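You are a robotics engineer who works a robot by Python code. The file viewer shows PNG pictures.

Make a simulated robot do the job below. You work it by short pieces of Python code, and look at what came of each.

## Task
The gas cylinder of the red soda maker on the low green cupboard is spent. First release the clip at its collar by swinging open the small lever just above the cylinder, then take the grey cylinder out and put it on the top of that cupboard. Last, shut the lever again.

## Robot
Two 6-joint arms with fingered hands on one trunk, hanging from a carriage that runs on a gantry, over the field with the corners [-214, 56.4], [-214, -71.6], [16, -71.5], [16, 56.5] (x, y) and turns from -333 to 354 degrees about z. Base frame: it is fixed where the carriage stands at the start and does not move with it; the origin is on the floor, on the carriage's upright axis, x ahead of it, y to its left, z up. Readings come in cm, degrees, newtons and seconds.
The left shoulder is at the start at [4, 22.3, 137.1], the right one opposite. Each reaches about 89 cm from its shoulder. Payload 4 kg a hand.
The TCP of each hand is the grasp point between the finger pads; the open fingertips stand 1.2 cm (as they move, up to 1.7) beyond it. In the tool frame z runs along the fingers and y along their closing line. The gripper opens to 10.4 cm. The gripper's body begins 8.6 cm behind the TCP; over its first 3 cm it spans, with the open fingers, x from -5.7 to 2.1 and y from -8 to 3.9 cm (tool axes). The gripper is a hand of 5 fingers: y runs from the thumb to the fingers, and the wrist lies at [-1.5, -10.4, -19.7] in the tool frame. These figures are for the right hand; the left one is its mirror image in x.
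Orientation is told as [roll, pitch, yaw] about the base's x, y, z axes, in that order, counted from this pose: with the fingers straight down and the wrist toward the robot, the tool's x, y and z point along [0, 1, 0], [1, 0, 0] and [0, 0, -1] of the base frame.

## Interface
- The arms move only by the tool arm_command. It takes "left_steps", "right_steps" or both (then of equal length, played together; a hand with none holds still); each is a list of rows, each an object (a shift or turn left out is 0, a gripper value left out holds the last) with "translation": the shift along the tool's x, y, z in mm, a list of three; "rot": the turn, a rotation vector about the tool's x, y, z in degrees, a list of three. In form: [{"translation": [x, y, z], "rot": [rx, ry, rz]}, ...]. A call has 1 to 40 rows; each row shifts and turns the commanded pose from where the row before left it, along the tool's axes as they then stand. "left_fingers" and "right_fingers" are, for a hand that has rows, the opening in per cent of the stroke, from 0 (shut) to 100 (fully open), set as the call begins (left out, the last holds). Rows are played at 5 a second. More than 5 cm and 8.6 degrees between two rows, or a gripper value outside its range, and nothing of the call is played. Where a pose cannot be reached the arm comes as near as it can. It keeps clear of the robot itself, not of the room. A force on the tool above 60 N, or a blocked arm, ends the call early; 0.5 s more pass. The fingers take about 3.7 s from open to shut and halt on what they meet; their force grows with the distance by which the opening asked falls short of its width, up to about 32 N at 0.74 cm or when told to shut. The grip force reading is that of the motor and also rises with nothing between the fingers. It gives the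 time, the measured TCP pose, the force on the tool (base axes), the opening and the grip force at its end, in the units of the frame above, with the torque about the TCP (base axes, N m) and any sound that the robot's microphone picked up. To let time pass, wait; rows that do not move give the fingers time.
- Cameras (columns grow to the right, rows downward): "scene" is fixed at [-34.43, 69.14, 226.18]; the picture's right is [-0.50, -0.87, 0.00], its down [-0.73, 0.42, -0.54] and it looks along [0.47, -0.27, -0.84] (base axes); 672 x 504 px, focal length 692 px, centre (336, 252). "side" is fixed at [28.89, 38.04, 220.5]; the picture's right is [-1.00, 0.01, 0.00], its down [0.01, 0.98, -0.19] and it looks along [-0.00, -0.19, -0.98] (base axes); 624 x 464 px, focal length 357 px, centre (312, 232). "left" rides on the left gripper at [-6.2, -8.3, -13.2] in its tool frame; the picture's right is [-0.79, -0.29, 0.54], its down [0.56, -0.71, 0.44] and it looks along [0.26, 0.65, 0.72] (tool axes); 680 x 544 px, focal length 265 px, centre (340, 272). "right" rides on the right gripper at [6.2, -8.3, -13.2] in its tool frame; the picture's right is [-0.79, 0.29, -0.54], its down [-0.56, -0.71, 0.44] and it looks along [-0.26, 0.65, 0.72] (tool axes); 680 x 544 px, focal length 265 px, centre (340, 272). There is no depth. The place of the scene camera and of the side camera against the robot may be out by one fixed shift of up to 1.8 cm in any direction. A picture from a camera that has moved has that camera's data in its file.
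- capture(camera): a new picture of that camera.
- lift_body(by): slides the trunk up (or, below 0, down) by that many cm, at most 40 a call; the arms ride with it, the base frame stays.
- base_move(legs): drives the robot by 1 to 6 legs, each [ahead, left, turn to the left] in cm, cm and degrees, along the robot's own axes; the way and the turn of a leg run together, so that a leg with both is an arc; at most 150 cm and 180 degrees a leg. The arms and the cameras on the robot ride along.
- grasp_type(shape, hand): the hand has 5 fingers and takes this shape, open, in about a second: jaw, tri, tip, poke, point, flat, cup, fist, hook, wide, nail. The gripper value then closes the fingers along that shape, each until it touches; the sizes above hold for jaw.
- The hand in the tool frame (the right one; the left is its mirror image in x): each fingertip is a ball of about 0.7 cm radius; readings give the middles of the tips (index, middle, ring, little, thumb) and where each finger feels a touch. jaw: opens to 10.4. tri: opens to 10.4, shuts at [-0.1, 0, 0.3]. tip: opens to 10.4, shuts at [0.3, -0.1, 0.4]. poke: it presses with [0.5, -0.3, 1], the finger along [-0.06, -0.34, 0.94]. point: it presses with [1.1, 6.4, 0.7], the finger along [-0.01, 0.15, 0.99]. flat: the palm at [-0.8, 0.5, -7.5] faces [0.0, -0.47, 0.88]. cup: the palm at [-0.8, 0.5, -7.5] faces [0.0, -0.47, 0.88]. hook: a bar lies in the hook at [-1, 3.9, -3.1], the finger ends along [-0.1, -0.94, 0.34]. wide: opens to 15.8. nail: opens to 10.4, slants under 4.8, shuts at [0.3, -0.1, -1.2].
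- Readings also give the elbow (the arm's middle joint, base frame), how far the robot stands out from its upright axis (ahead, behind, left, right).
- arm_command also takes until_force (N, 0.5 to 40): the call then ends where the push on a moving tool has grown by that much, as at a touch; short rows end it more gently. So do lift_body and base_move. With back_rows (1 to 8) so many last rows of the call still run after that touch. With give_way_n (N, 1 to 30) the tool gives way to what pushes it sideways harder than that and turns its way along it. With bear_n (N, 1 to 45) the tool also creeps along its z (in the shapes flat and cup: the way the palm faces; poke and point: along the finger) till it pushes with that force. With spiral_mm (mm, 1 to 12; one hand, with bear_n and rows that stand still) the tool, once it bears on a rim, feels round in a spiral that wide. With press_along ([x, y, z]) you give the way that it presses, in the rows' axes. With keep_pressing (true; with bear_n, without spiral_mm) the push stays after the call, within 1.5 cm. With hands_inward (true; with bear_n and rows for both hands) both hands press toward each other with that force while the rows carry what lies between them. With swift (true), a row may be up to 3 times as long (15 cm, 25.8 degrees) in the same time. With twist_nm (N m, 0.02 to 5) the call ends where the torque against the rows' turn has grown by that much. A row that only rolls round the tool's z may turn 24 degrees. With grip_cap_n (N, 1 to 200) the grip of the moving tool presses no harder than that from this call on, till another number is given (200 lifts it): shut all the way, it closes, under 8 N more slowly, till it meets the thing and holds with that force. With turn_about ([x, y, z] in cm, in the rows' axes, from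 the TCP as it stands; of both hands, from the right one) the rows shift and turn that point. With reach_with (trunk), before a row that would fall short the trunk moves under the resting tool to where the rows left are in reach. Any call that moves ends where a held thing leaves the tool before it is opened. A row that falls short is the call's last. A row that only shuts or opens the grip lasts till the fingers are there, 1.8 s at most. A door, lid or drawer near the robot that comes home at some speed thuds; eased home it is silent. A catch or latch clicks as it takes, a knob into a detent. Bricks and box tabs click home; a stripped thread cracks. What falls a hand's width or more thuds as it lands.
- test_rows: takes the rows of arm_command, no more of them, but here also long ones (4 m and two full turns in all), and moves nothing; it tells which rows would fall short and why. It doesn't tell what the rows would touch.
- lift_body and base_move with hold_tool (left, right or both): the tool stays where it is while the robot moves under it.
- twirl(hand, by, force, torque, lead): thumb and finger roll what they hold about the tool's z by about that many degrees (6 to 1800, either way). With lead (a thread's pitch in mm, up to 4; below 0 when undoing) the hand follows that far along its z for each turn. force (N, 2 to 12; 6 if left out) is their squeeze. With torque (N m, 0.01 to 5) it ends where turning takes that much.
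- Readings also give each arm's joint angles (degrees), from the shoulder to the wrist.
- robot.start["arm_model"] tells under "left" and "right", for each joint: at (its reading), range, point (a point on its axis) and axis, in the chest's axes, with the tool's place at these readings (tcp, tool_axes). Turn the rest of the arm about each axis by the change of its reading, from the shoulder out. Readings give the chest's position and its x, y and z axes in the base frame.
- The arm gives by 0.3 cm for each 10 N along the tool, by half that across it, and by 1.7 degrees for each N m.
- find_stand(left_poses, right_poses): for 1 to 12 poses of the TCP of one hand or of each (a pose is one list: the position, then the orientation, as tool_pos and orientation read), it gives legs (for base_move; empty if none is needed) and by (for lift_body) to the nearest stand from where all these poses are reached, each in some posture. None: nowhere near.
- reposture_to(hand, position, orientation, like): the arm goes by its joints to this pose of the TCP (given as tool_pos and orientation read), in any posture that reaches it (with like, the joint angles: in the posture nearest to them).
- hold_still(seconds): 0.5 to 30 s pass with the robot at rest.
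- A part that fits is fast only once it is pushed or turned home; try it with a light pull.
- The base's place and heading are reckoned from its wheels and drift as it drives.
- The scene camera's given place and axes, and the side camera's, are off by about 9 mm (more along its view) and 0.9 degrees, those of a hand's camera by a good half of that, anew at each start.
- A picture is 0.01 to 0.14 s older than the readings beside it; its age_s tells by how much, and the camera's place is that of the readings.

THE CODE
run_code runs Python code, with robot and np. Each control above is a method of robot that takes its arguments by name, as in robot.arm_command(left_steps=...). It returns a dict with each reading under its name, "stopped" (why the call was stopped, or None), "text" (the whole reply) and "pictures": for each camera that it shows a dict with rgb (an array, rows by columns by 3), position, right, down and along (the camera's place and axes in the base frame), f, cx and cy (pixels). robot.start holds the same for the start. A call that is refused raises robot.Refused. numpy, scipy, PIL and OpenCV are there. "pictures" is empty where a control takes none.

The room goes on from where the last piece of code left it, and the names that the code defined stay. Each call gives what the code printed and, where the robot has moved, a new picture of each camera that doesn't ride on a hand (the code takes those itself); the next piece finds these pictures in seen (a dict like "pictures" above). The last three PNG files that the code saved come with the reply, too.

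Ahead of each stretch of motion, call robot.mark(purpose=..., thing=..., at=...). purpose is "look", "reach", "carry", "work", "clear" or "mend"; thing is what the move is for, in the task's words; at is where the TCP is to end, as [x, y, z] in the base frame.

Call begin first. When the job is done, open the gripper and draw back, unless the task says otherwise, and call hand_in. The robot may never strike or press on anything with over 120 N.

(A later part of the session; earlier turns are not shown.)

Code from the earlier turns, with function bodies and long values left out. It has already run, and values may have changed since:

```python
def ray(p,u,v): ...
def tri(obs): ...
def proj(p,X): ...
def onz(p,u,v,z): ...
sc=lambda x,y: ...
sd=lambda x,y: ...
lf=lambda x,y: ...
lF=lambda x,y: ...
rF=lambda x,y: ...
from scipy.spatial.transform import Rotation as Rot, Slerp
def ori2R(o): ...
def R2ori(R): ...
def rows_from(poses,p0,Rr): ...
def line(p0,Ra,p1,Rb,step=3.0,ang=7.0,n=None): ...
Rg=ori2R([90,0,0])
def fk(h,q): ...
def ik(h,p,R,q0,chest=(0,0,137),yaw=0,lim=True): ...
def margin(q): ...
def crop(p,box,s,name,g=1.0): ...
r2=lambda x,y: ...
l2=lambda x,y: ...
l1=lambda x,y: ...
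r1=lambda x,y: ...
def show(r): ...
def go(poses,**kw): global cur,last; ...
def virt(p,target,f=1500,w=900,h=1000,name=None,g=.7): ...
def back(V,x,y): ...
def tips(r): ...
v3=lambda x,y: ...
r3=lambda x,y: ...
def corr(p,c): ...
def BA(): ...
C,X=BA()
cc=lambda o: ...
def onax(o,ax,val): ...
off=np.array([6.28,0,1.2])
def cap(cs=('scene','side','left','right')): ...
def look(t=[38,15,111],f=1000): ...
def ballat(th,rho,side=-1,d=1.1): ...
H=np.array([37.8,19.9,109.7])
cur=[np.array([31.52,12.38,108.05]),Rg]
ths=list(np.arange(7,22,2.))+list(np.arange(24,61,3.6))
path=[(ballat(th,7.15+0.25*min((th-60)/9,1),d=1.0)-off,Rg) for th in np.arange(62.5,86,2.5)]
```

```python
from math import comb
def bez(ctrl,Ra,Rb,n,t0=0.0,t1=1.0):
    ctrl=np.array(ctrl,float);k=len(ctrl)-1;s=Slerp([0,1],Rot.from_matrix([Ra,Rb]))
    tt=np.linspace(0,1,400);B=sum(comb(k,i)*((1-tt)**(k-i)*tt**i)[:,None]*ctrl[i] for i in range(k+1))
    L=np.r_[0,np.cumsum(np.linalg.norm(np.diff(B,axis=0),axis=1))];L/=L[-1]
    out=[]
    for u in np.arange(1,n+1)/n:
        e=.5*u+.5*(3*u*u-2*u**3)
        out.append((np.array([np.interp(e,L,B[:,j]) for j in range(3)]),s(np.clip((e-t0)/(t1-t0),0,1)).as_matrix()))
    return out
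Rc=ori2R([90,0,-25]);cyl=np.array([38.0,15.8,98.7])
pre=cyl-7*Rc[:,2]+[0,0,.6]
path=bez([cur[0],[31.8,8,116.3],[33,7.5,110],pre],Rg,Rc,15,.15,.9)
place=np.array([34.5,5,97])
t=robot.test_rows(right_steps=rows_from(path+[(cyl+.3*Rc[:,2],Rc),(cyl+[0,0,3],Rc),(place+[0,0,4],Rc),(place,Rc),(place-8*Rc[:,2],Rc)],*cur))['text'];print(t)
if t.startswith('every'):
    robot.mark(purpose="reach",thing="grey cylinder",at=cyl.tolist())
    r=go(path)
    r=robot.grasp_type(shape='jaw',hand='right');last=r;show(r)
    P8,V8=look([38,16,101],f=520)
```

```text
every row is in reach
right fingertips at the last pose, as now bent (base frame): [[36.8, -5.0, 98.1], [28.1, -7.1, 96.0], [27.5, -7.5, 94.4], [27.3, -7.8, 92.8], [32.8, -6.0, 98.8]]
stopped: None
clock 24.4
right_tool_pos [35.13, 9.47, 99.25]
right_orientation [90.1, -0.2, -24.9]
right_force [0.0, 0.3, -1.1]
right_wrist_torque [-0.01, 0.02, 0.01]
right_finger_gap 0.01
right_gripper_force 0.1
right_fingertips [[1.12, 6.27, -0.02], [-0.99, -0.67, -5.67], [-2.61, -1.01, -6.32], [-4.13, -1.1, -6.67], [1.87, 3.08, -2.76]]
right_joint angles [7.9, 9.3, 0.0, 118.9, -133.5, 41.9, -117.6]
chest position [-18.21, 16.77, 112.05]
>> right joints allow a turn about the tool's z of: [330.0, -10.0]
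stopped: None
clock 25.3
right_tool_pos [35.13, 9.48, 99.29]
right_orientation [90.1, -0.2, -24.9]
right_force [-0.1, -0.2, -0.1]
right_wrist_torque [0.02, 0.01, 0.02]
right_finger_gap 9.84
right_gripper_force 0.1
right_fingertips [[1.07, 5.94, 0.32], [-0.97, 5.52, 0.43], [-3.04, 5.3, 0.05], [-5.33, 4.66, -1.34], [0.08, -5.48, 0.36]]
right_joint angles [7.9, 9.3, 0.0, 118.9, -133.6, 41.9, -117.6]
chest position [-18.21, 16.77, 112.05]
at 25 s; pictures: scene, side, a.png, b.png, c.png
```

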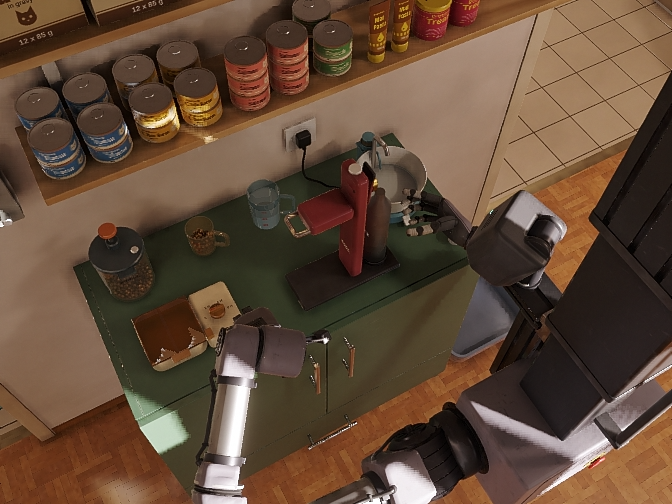

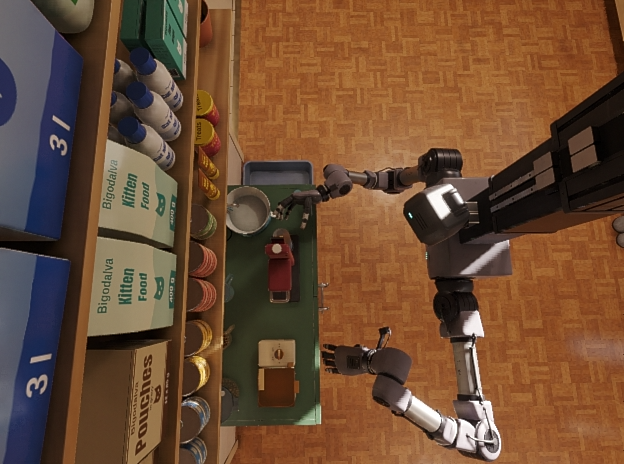

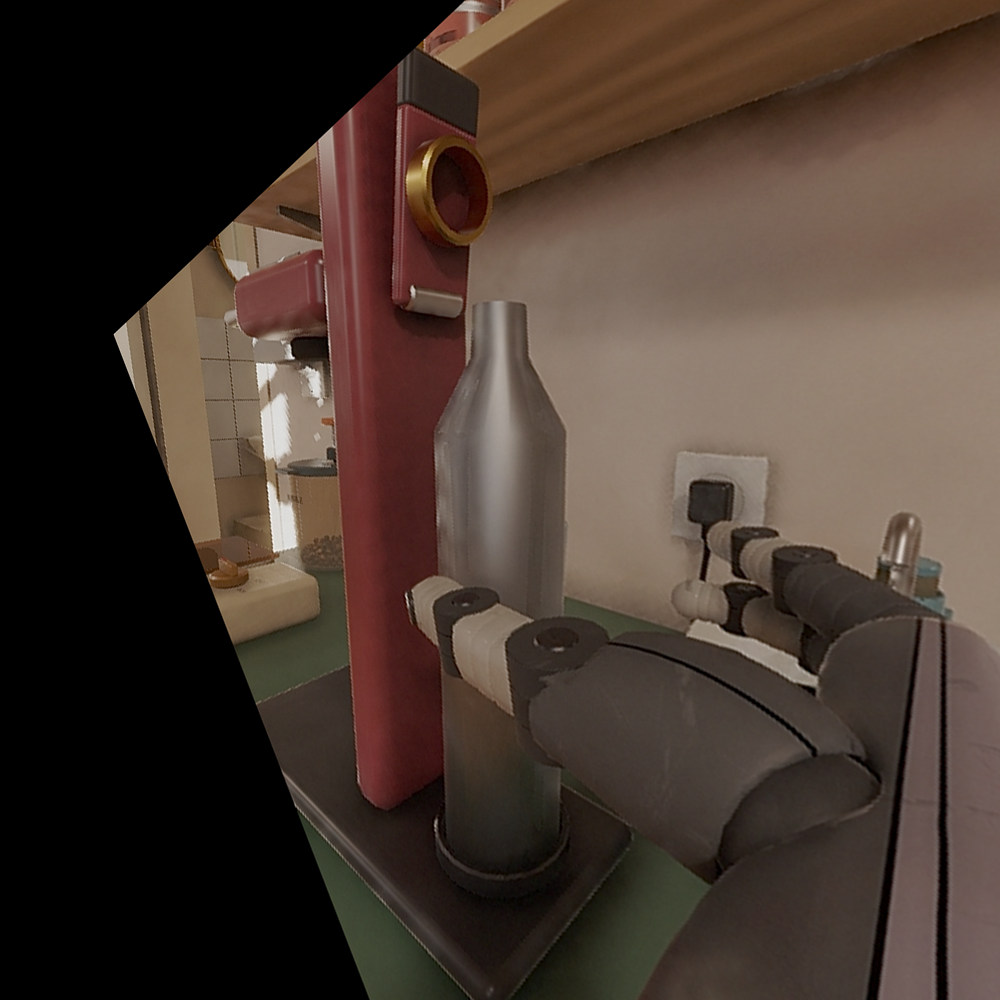

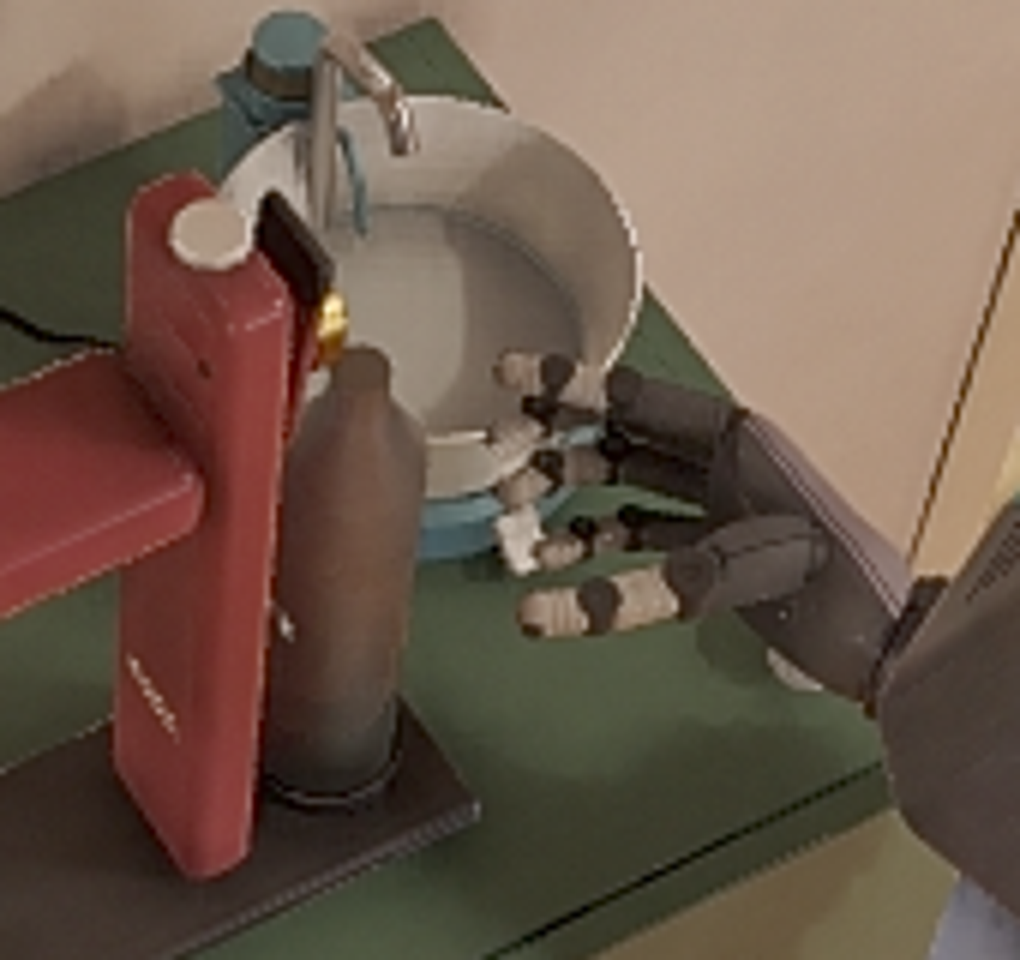

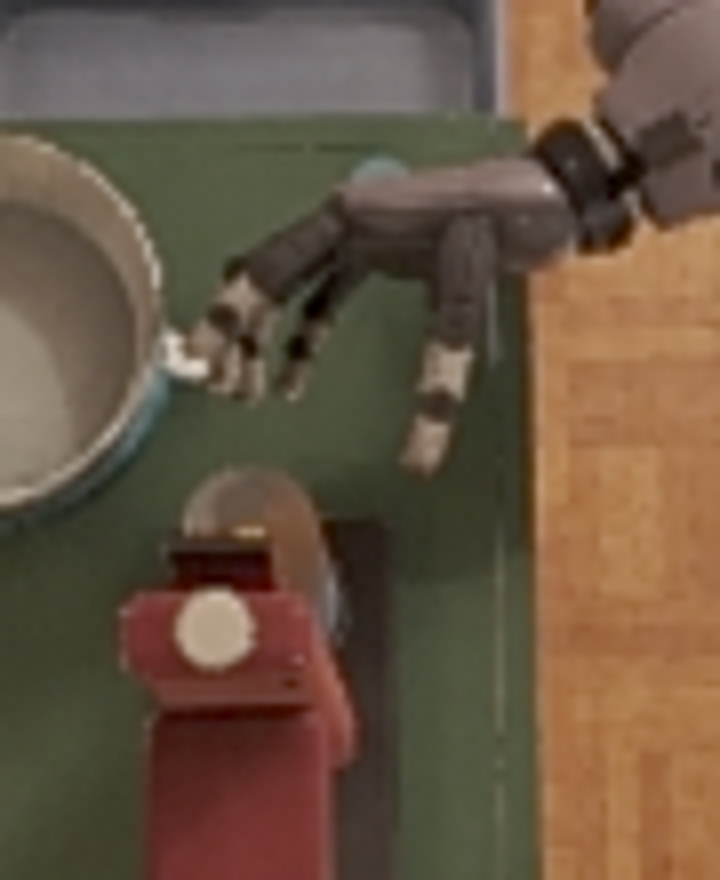

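```python
v8=lambda x,y:back(V8,x,y)
print('neck top',tri([cc(v8(499,304)),cc((P8['scene'],320+360/6,130+371/6))]))
print('shoulder',tri([cc(v8(500,430)),cc(v3(455,778)),cc((P8['side'],250+248/8,170+532/8))]))
print('ring top/bot',onax(v8(435,830),1,17.6),onax(v8(502,878),1,13.2),onax(v8(502,899),1,13.2))
cyl=np.array([38.0,15.9,98.7])
g=cyl+.3*Rc[:,2]
r=go(bez([cur[0],g],Rc,Rc,6),right_fingers=80)
P9,V9=look([38,16,101],f=520)
```

```text
neck top (array([ 37.95,  15.92, 108.95]), [0.12, 0.12])
shoulder (array([ 38.08,  15.88, 103.89]), [0.13, 0.15, 0.07])
ring top/bot [35.25 17.6  85.38] [35.13 13.2  85.98] [35.12 13.2  84.95]
stopped: None
clock 27.0
right_tool_pos [38.11, 16.31, 98.57]
right_orientation [90.1, -0.2, -24.9]
right_force [0.5, 0.6, 1.1]
right_wrist_torque [0.02, 0.0, 0.03]
right_finger_gap 8.47
right_gripper_force 0.1
right_fingertips [[0.98, 4.85, 0.43], [-1.05, 4.93, 0.38], [-2.98, 4.91, 0.01], [-5.33, 4.66, -1.34], [-0.01, -5.08, 0.28]]
right_joint angles [10.5, -8.5, 0.0, 111.9, -140.4, 43.8, -130.3]
chest position [-18.21, 16.77, 112.05]
>> right joints allow a turn about the tool's z of: [280.0, -20.0]
at 27 s; pictures: scene, side, a.png, b.png, c.png
```

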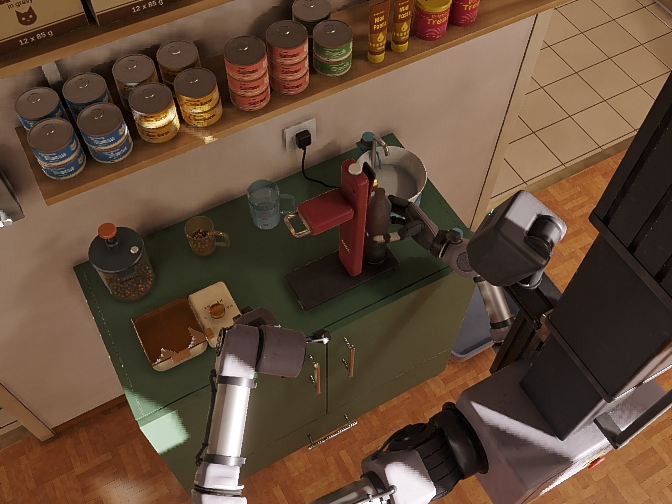

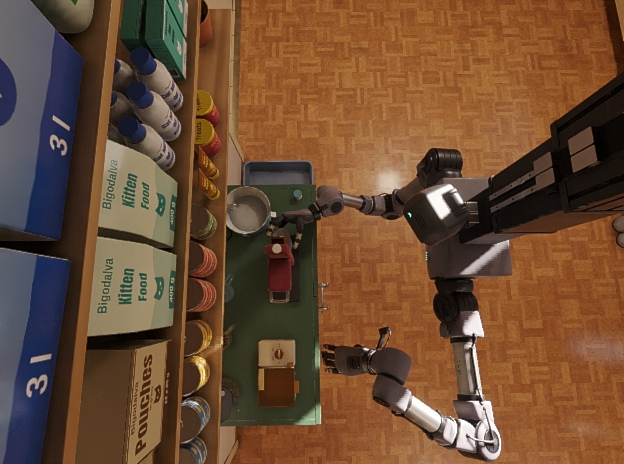

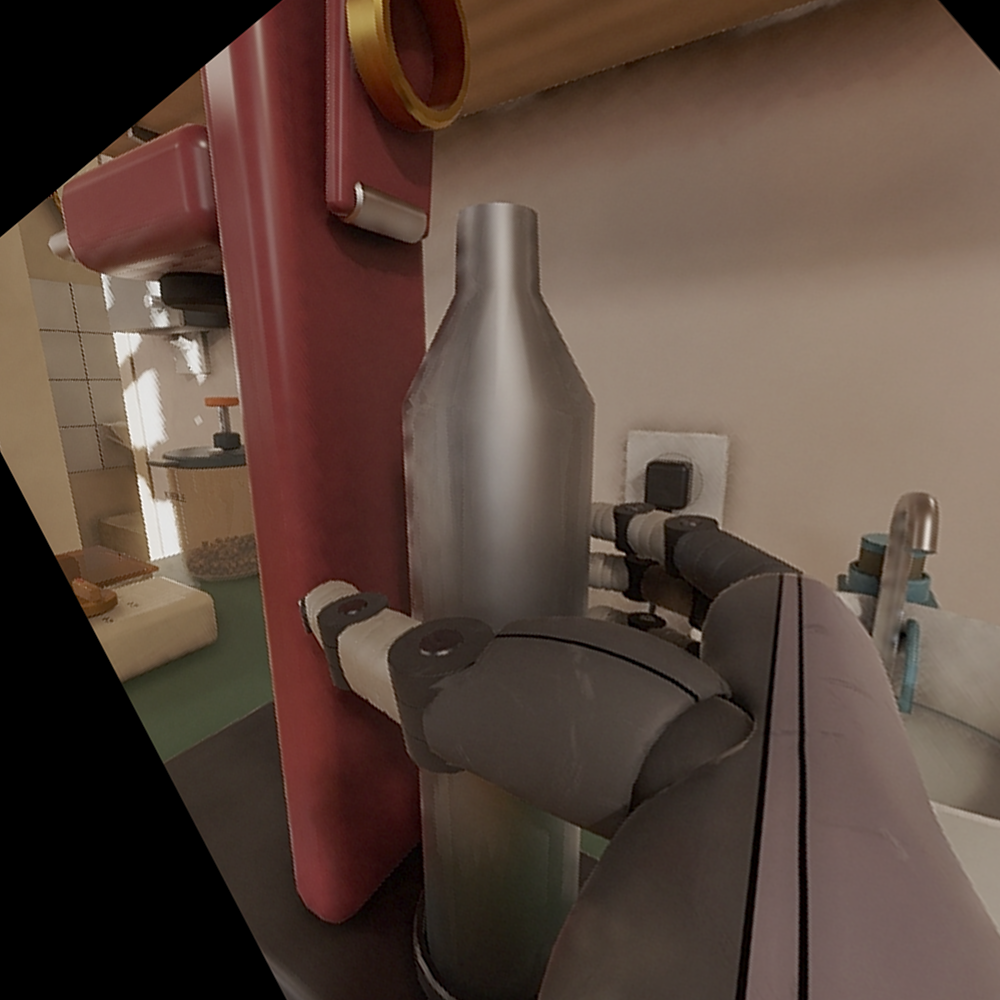

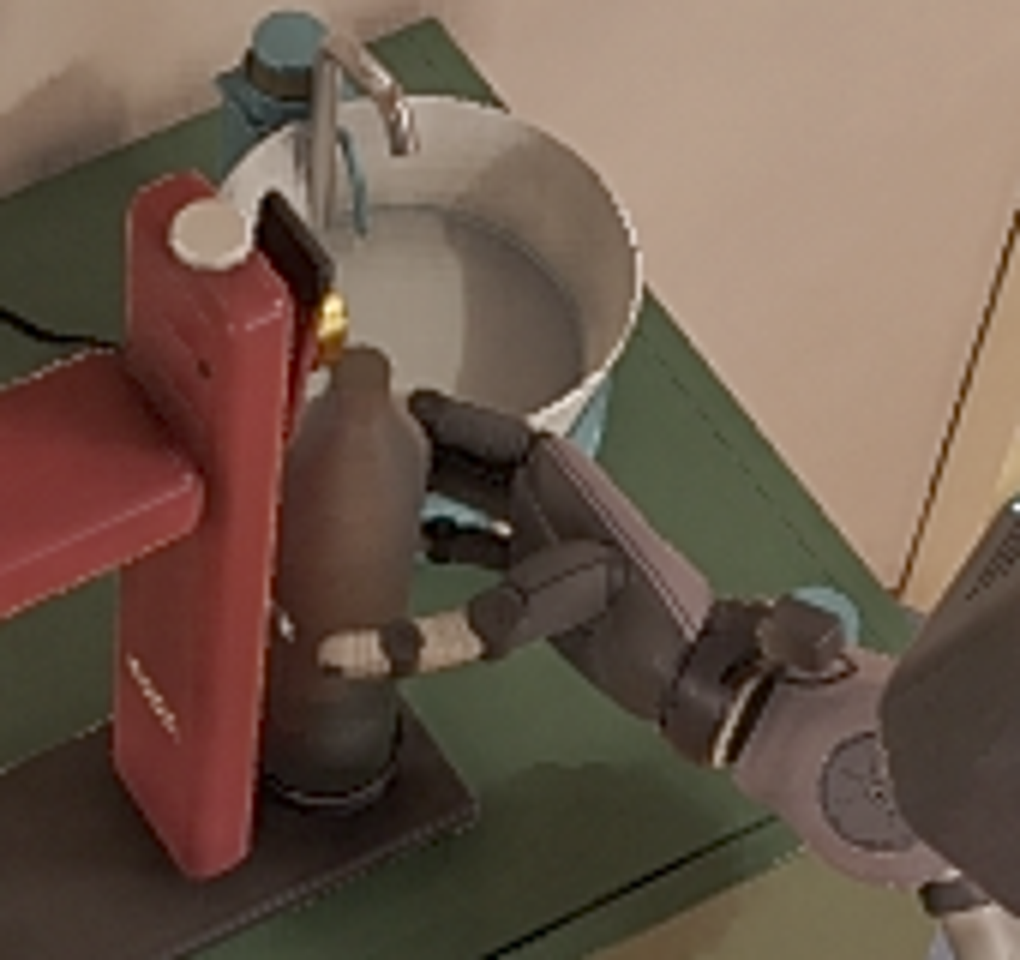

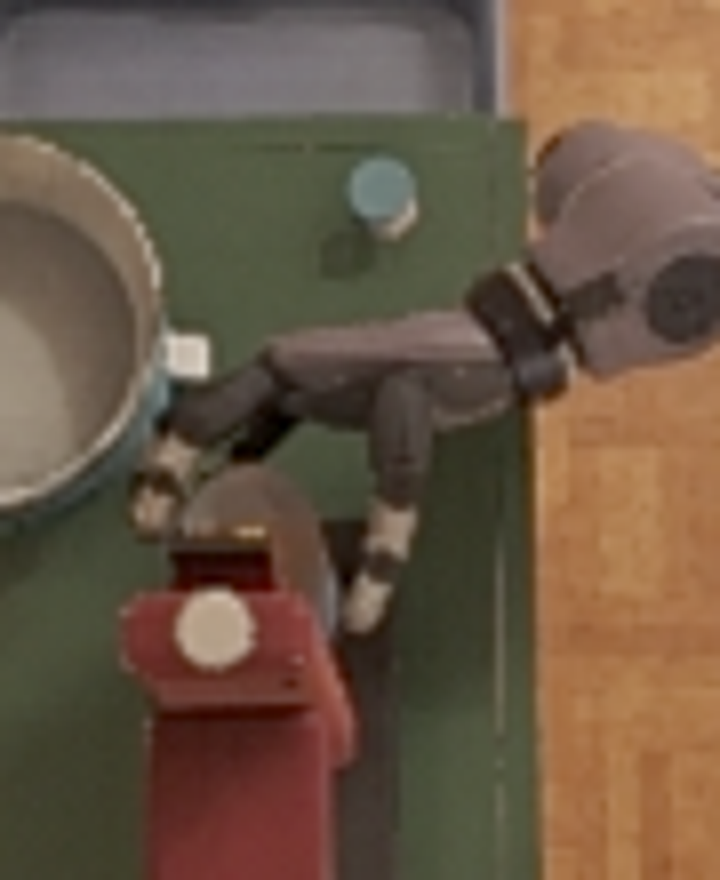

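```python
r=go([tuple(cur)]*2,right_fingers=0)
P10,V10=look([38,16,101],f=520)
```

```text
stopped: None
clock 29.5
right_tool_pos [38.02, 16.18, 98.5]
right_orientation [90.0, -0.4, -25.0]
right_force [1.9, 0.0, 0.2]
right_wrist_torque [-0.06, -0.14, -0.05]
right_finger_gap 4.12
right_gripper_force 32.1
right_fingertips [[0.74, 3.04, 0.42], [-0.96, 3.02, 0.38], [-2.92, 3.19, -0.08], [-4.88, 2.97, -1.13], [0.02, -3.17, 0.31]]
right_joint angles [10.4, -8.7, 0.0, 111.8, -140.4, 43.7, -130.6]
chest position [-18.19, 16.77, 112.05]
>> left_mean force: [0.1, -0.1, 0.02]
>> right_mean force: [0.66, -0.1, -0.17]
>> right_touch: [[0.76, 2.65, 0.3], [-1.07, 2.6, 0.29], [-2.91, 2.69, 0.01], [-4.9, 2.68, -1.08], [0.02, -2.84, 0.21]]
>> right joints allow a turn about the tool's z of: [280.0, -20.0]
>> heard: pop
at 29 s; pictures: scene, side, a.png, b.png, c.png
```

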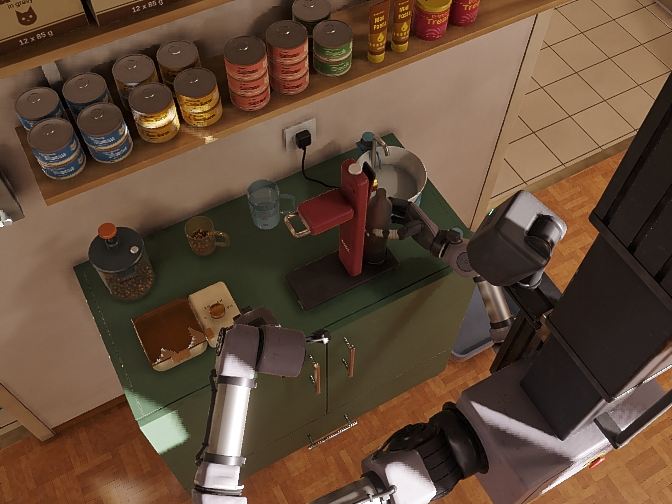

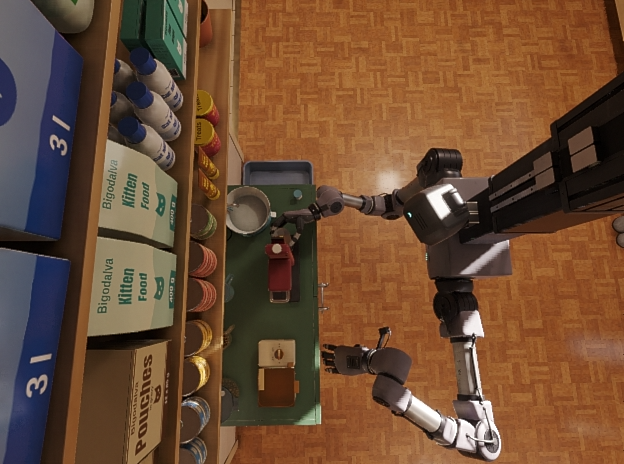

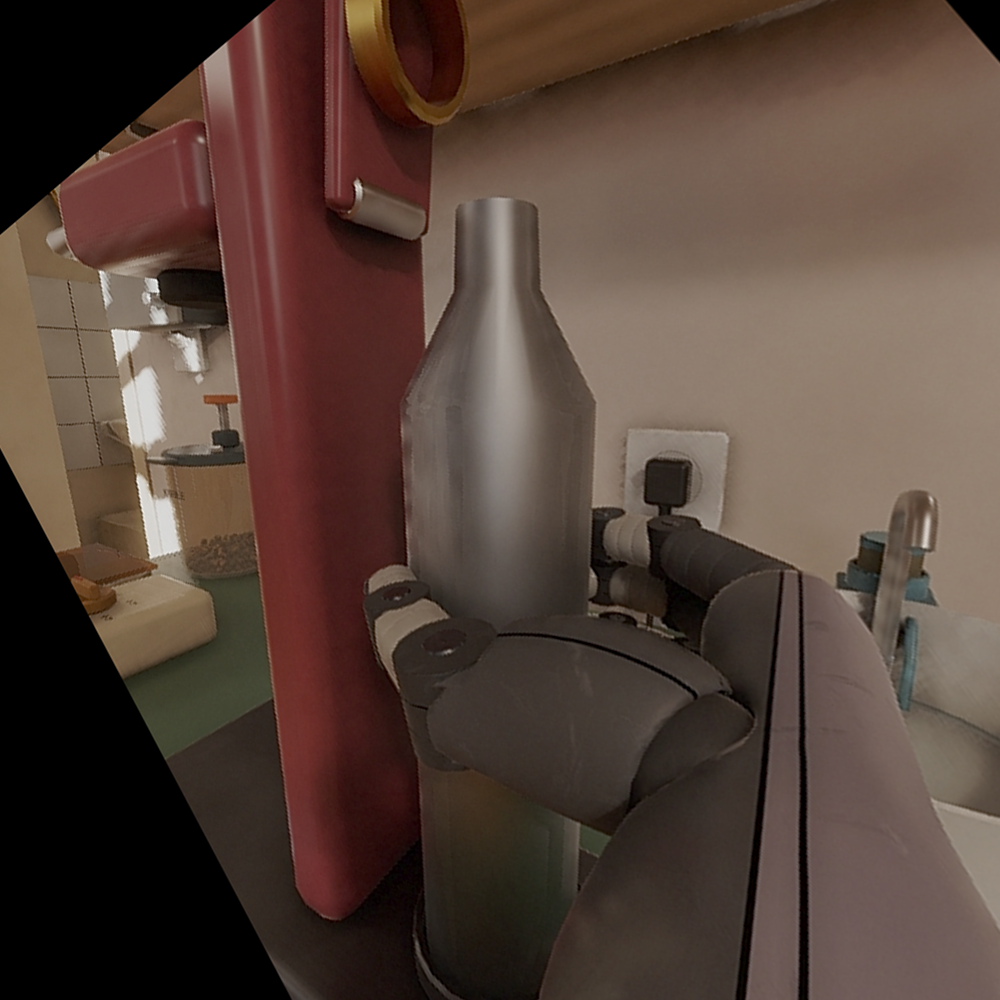

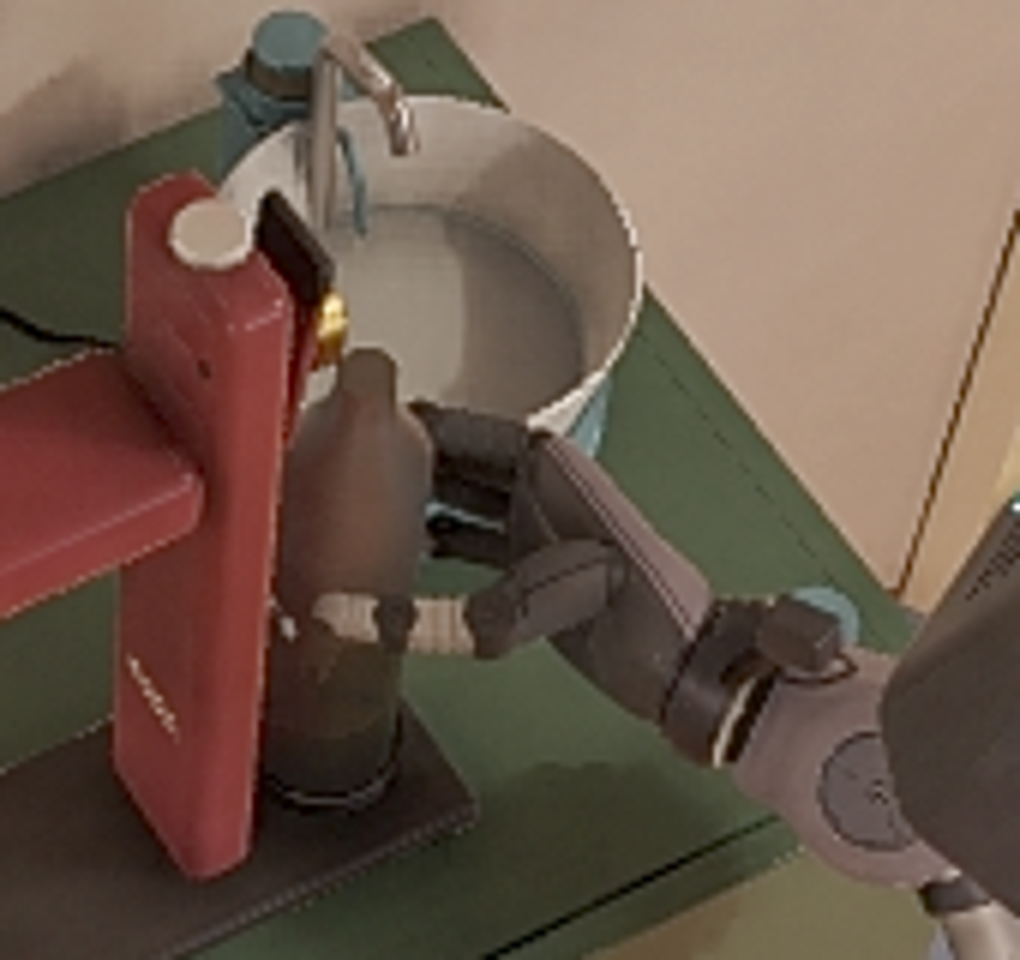

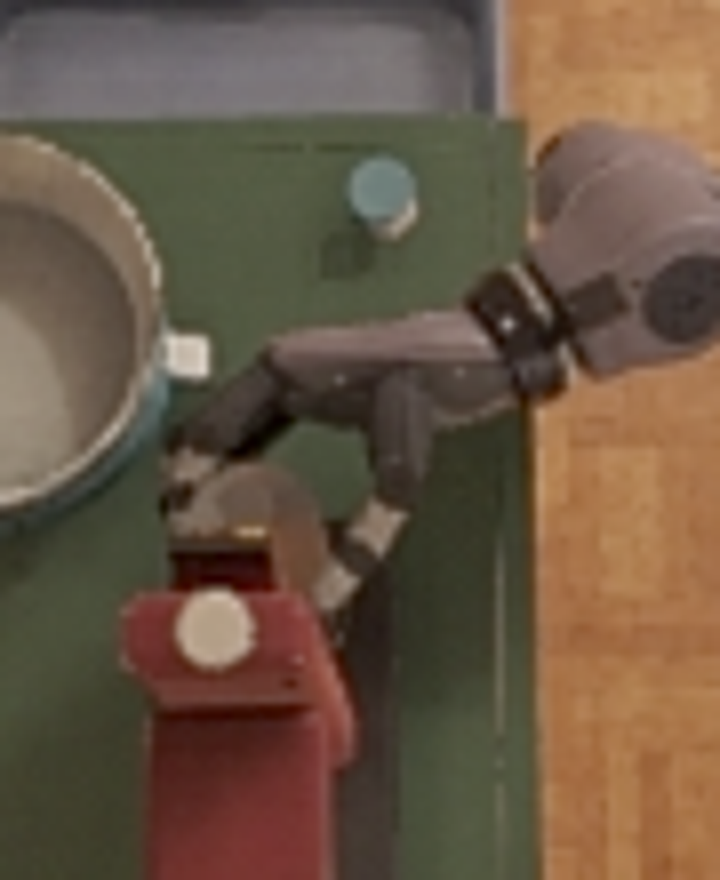

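```python
place=np.array([34.6,5.3,97.0])
robot.mark(purpose="carry",thing="grey cylinder",at=place.tolist())
r=go(line(*cur,cur[0]+[0,-.1,3.0],Rc,n=6),until_force=22)
P11,V11=look([38,16,99],f=450)
```

```text
stopped: None
clock 31.2
right_tool_pos [38.15, 16.01, 101.61]
right_orientation [90.0, -0.1, -24.9]
right_force [-0.2, -0.7, -5.1]
right_wrist_torque [-0.02, -0.02, -0.01]
right_finger_gap 3.97
right_gripper_force 31.6
right_fingertips [[0.82, 2.92, 0.34], [-0.96, 3.02, 0.38], [-2.91, 3.04, 0.06], [-4.91, 2.9, -1.33], [0.1, -3.34, 0.3]]
right_joint angles [13.9, -8.0, 0.0, 114.8, -144.3, 48.4, -124.1]
chest position [-18.24, 16.77, 112.05]
>> right_touch: [[0.82, 2.54, 0.29], [-0.98, 2.53, 0.32], [-2.87, 2.62, -0.02], [-4.99, 2.49, -1.03], [-0.03, -2.86, 0.26]]
>> right joints allow a turn about the tool's z of: [280.0, -20.0]
at 31 s; pictures: scene, side, a.png, b.png, c.png
```

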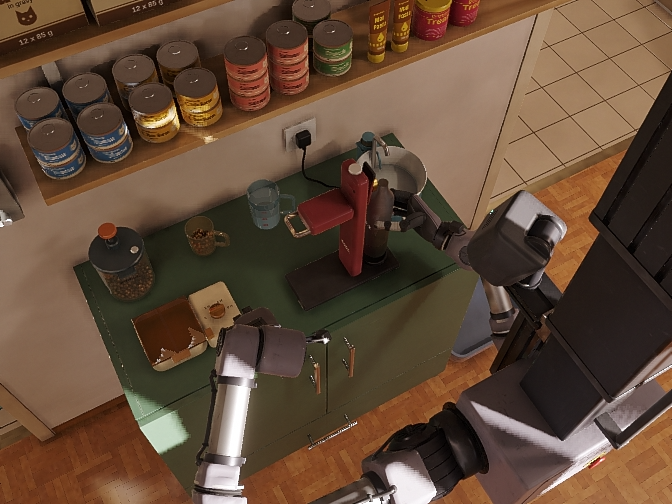

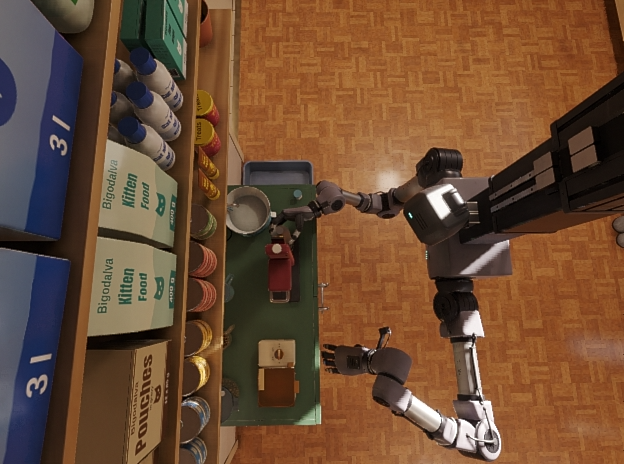

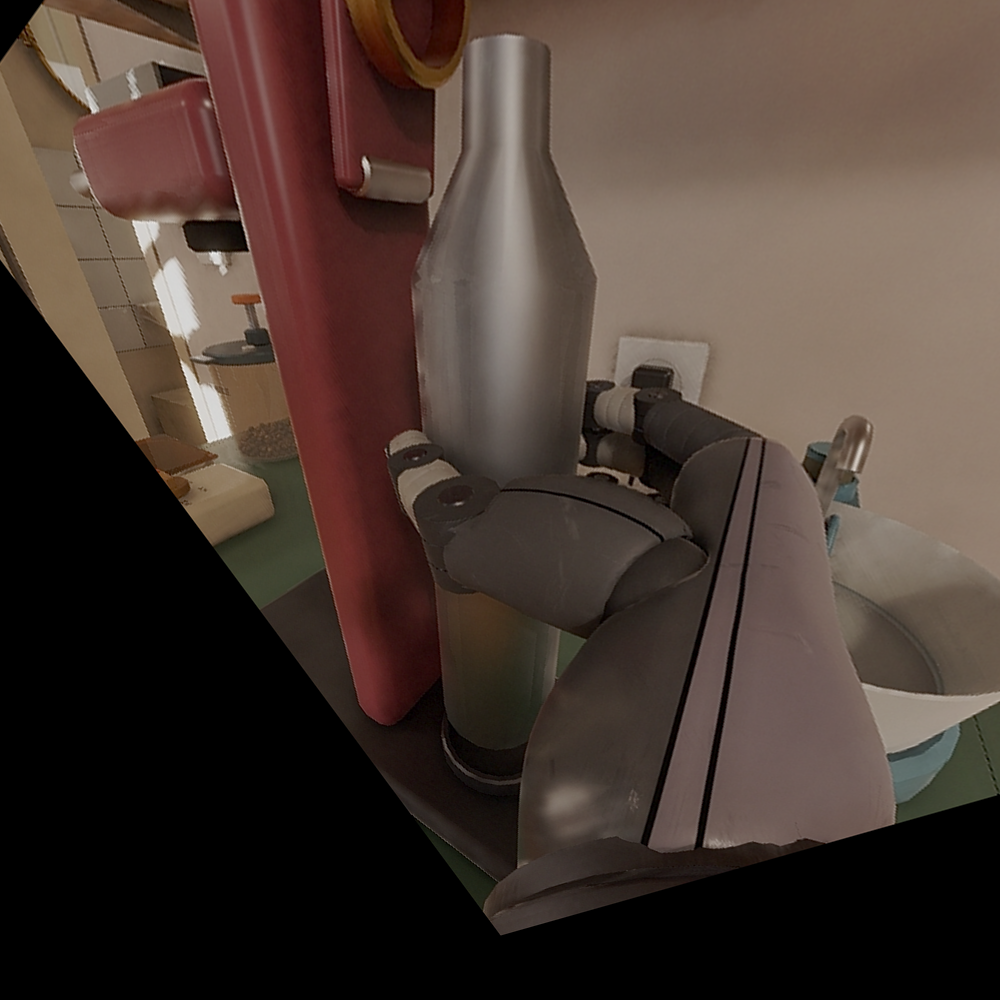

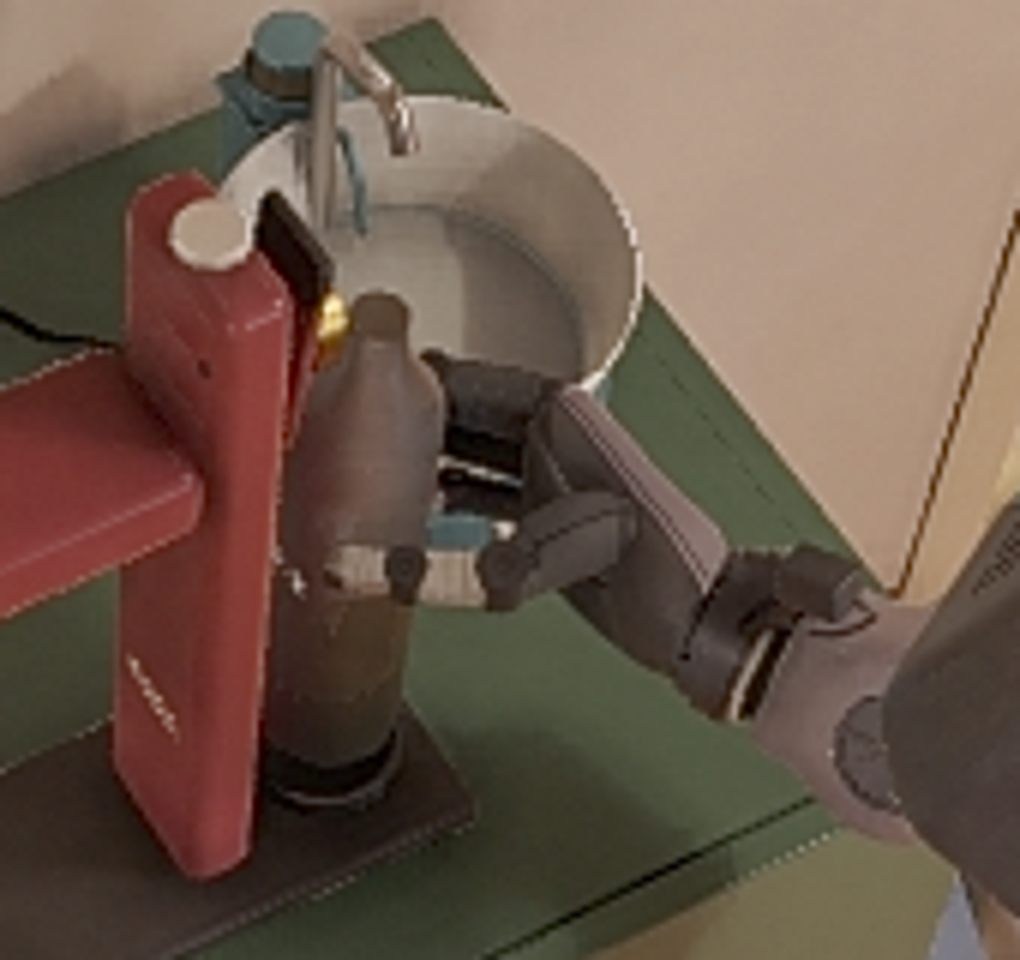

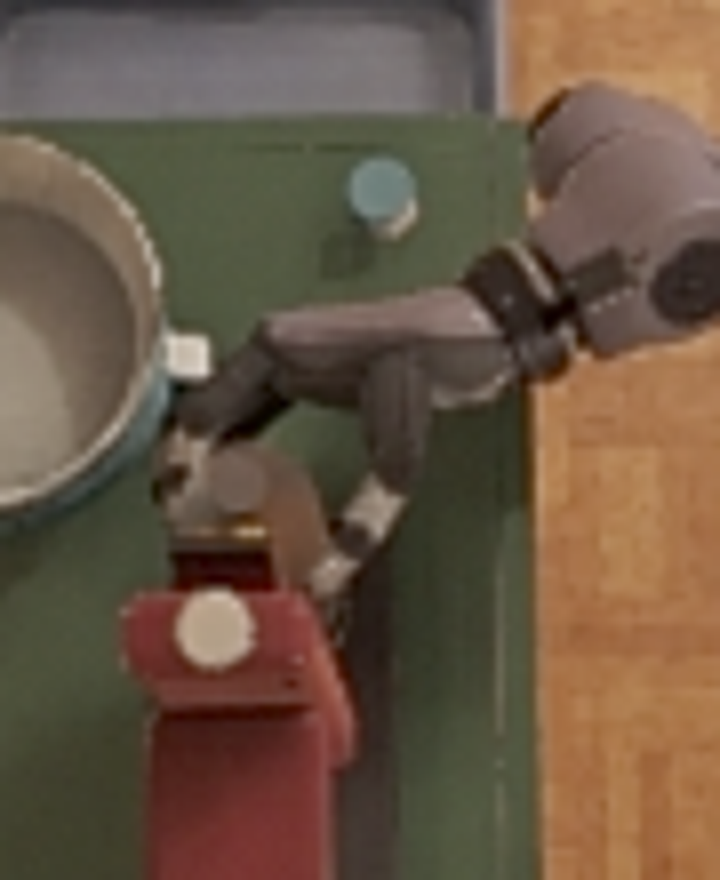

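```python
path=bez([cur[0],[36.8,10,102.7],[34.6,5.3,103],[34.6,5.3,98.4]],Rc,Rc,12)
r=go(path)
P12,V12=look([34.5,5,97],f=430)
crop(P12['scene'],(350,160,480,290),7,'b.png',.7)
for z in (-15,5.2,10.3):
    q=cur[0]-.3*Rc[:,2]+[0,0,z]
    print(z,(proj(corr(P12['scene'],C['scene']),q)-[350,160])*7,(proj(corr(P12['side'],C['side']),q)-[250,170])*8)
```

```text
stopped: None
clock 34.1
right_tool_pos [34.44, 5.49, 98.2]
right_orientation [90.0, -0.3, -25.0]
right_force [0.4, -0.7, -5.6]
right_wrist_torque [0.0, 0.04, -0.01]
right_finger_gap 4.0
right_gripper_force 32.3
right_fingertips [[0.82, 2.92, 0.34], [-0.96, 3.02, 0.38], [-2.91, 3.04, 0.06], [-4.89, 2.86, -1.23], [0.1, -3.34, 0.3]]
right_joint angles [5.8, 19.8, 0.0, 117.8, -125.9, 35.6, -115.9]
chest position [-18.25, 16.78, 112.05]
>> right_touch: [[0.77, 2.61, 0.29], [-1.02, 2.45, 0.32], [-2.88, 2.63, 0.04], [-4.88, 2.59, -1.05], [0.08, -2.88, 0.1]]
>> right joints allow a turn about the tool's z of: [330.0, 0.0]
-15 [478.61 618.47] [357.81 392.53]
5.2 [554.85 271.22] [334.51 279.58]
10.3 [576.89 170.83] [327.37 244.95]
at 34 s; pictures: scene, side, a.png, c.png, b.png
```

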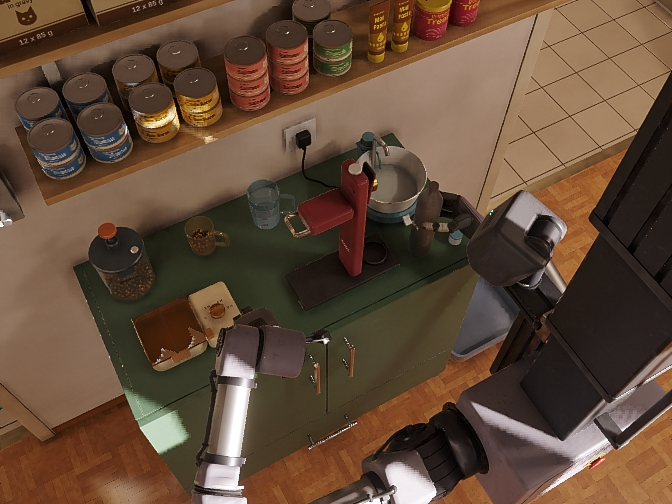

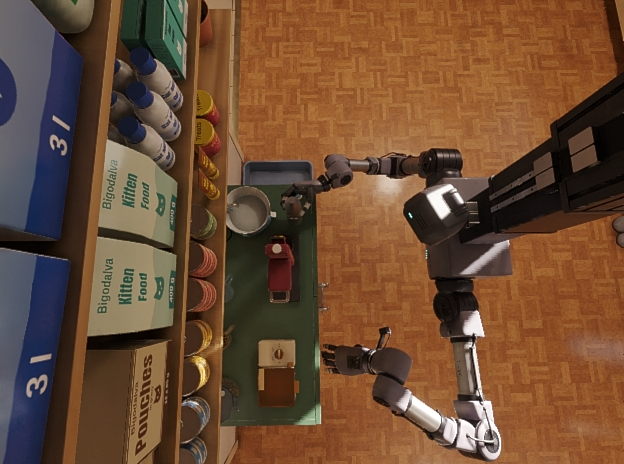

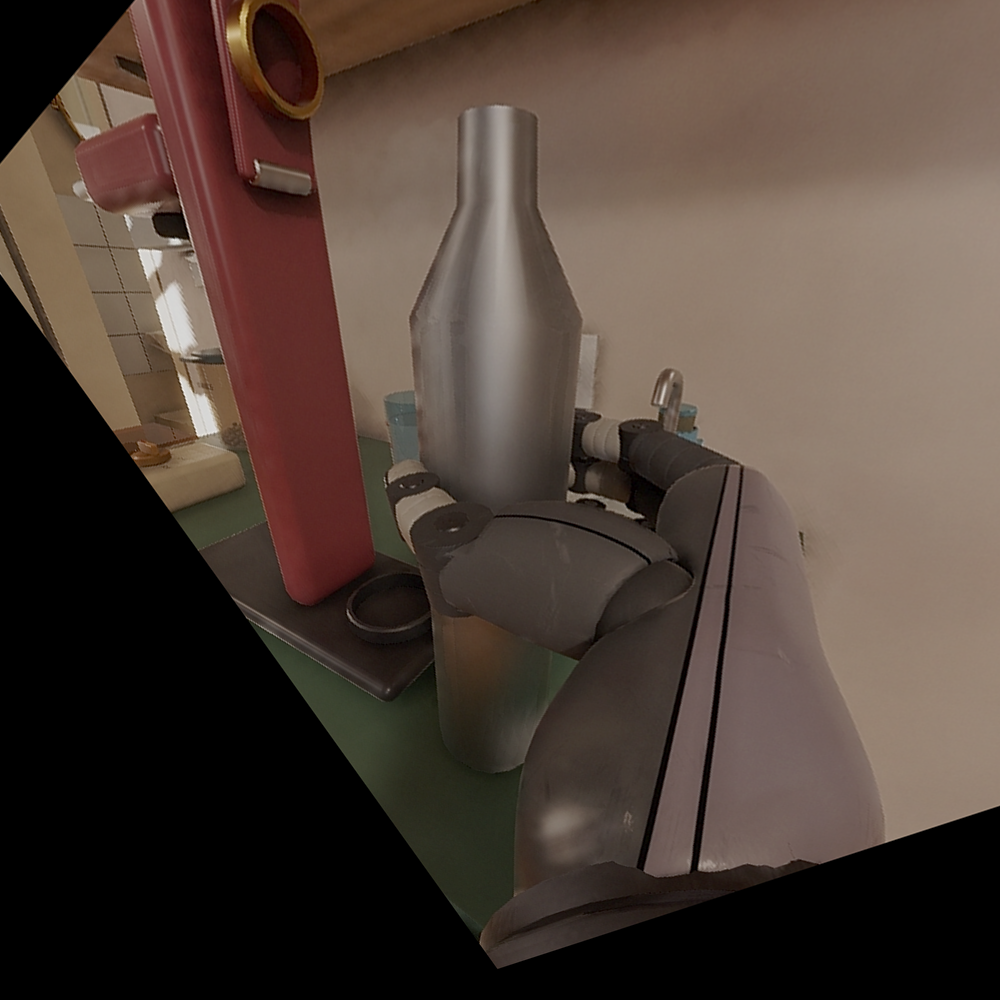

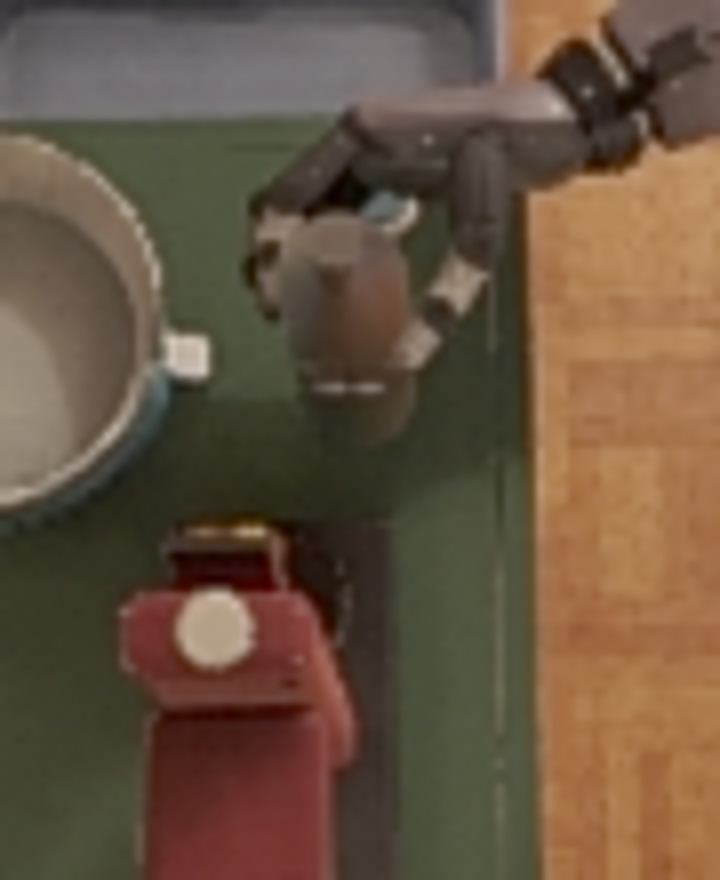

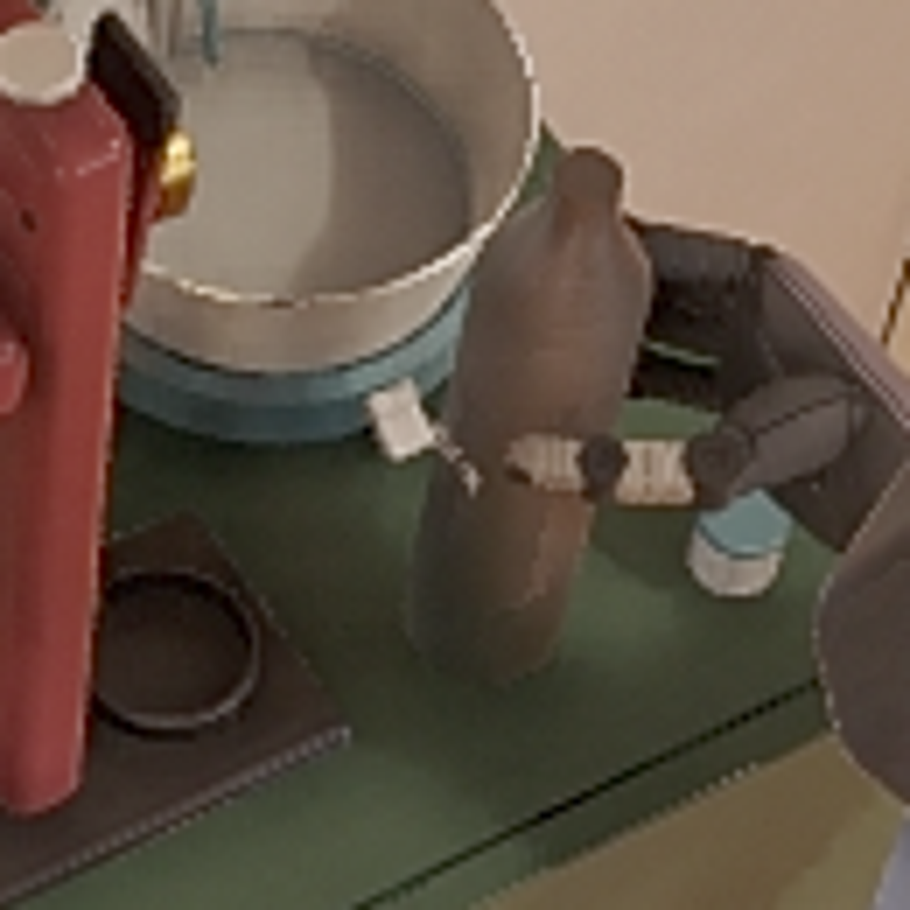

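```python
r=go(line(*cur,cur[0]+[0,0,-2.8],Rc,n=12),until_force=6)
```

```text
stopped: stopped in row 11 (right hand): the force on the tool changed by as much as was asked; the commanded pose now lies on the row's line, as far along as the tool got
clock 36.7
right_tool_pos [34.63, 5.54, 96.7]
right_orientation [89.9, -0.4, -25.0]
right_force [0.6, -0.3, -2.4]
right_wrist_torque [-0.05, -0.04, -0.02]
right_finger_gap 4.0
right_gripper_force 31.6
right_fingertips [[0.82, 2.92, 0.34], [-0.96, 3.02, 0.38], [-2.91, 3.04, 0.06], [-4.86, 2.96, -1.33], [0.1, -3.34, 0.3]]
right_joint angles [4.1, 18.1, 0.0, 115.5, -122.8, 33.7, -122.0]
chest position [-18.22, 16.77, 112.04]
>> right_touch: [[0.88, 2.56, 0.29], [-0.97, 2.5, 0.29], [-2.89, 2.6, -0.06], [-4.94, 2.57, -1.08], [0.12, -2.94, 0.07]]
>> right joints allow a turn about the tool's z of: [330.0, 0.0]
>> stopped in row 11 (right hand): the force on the tool changed by as much as was asked; the commanded pose now lies on the row's line, as far along as the tool got
at 37 s; pictures: scene, side
```

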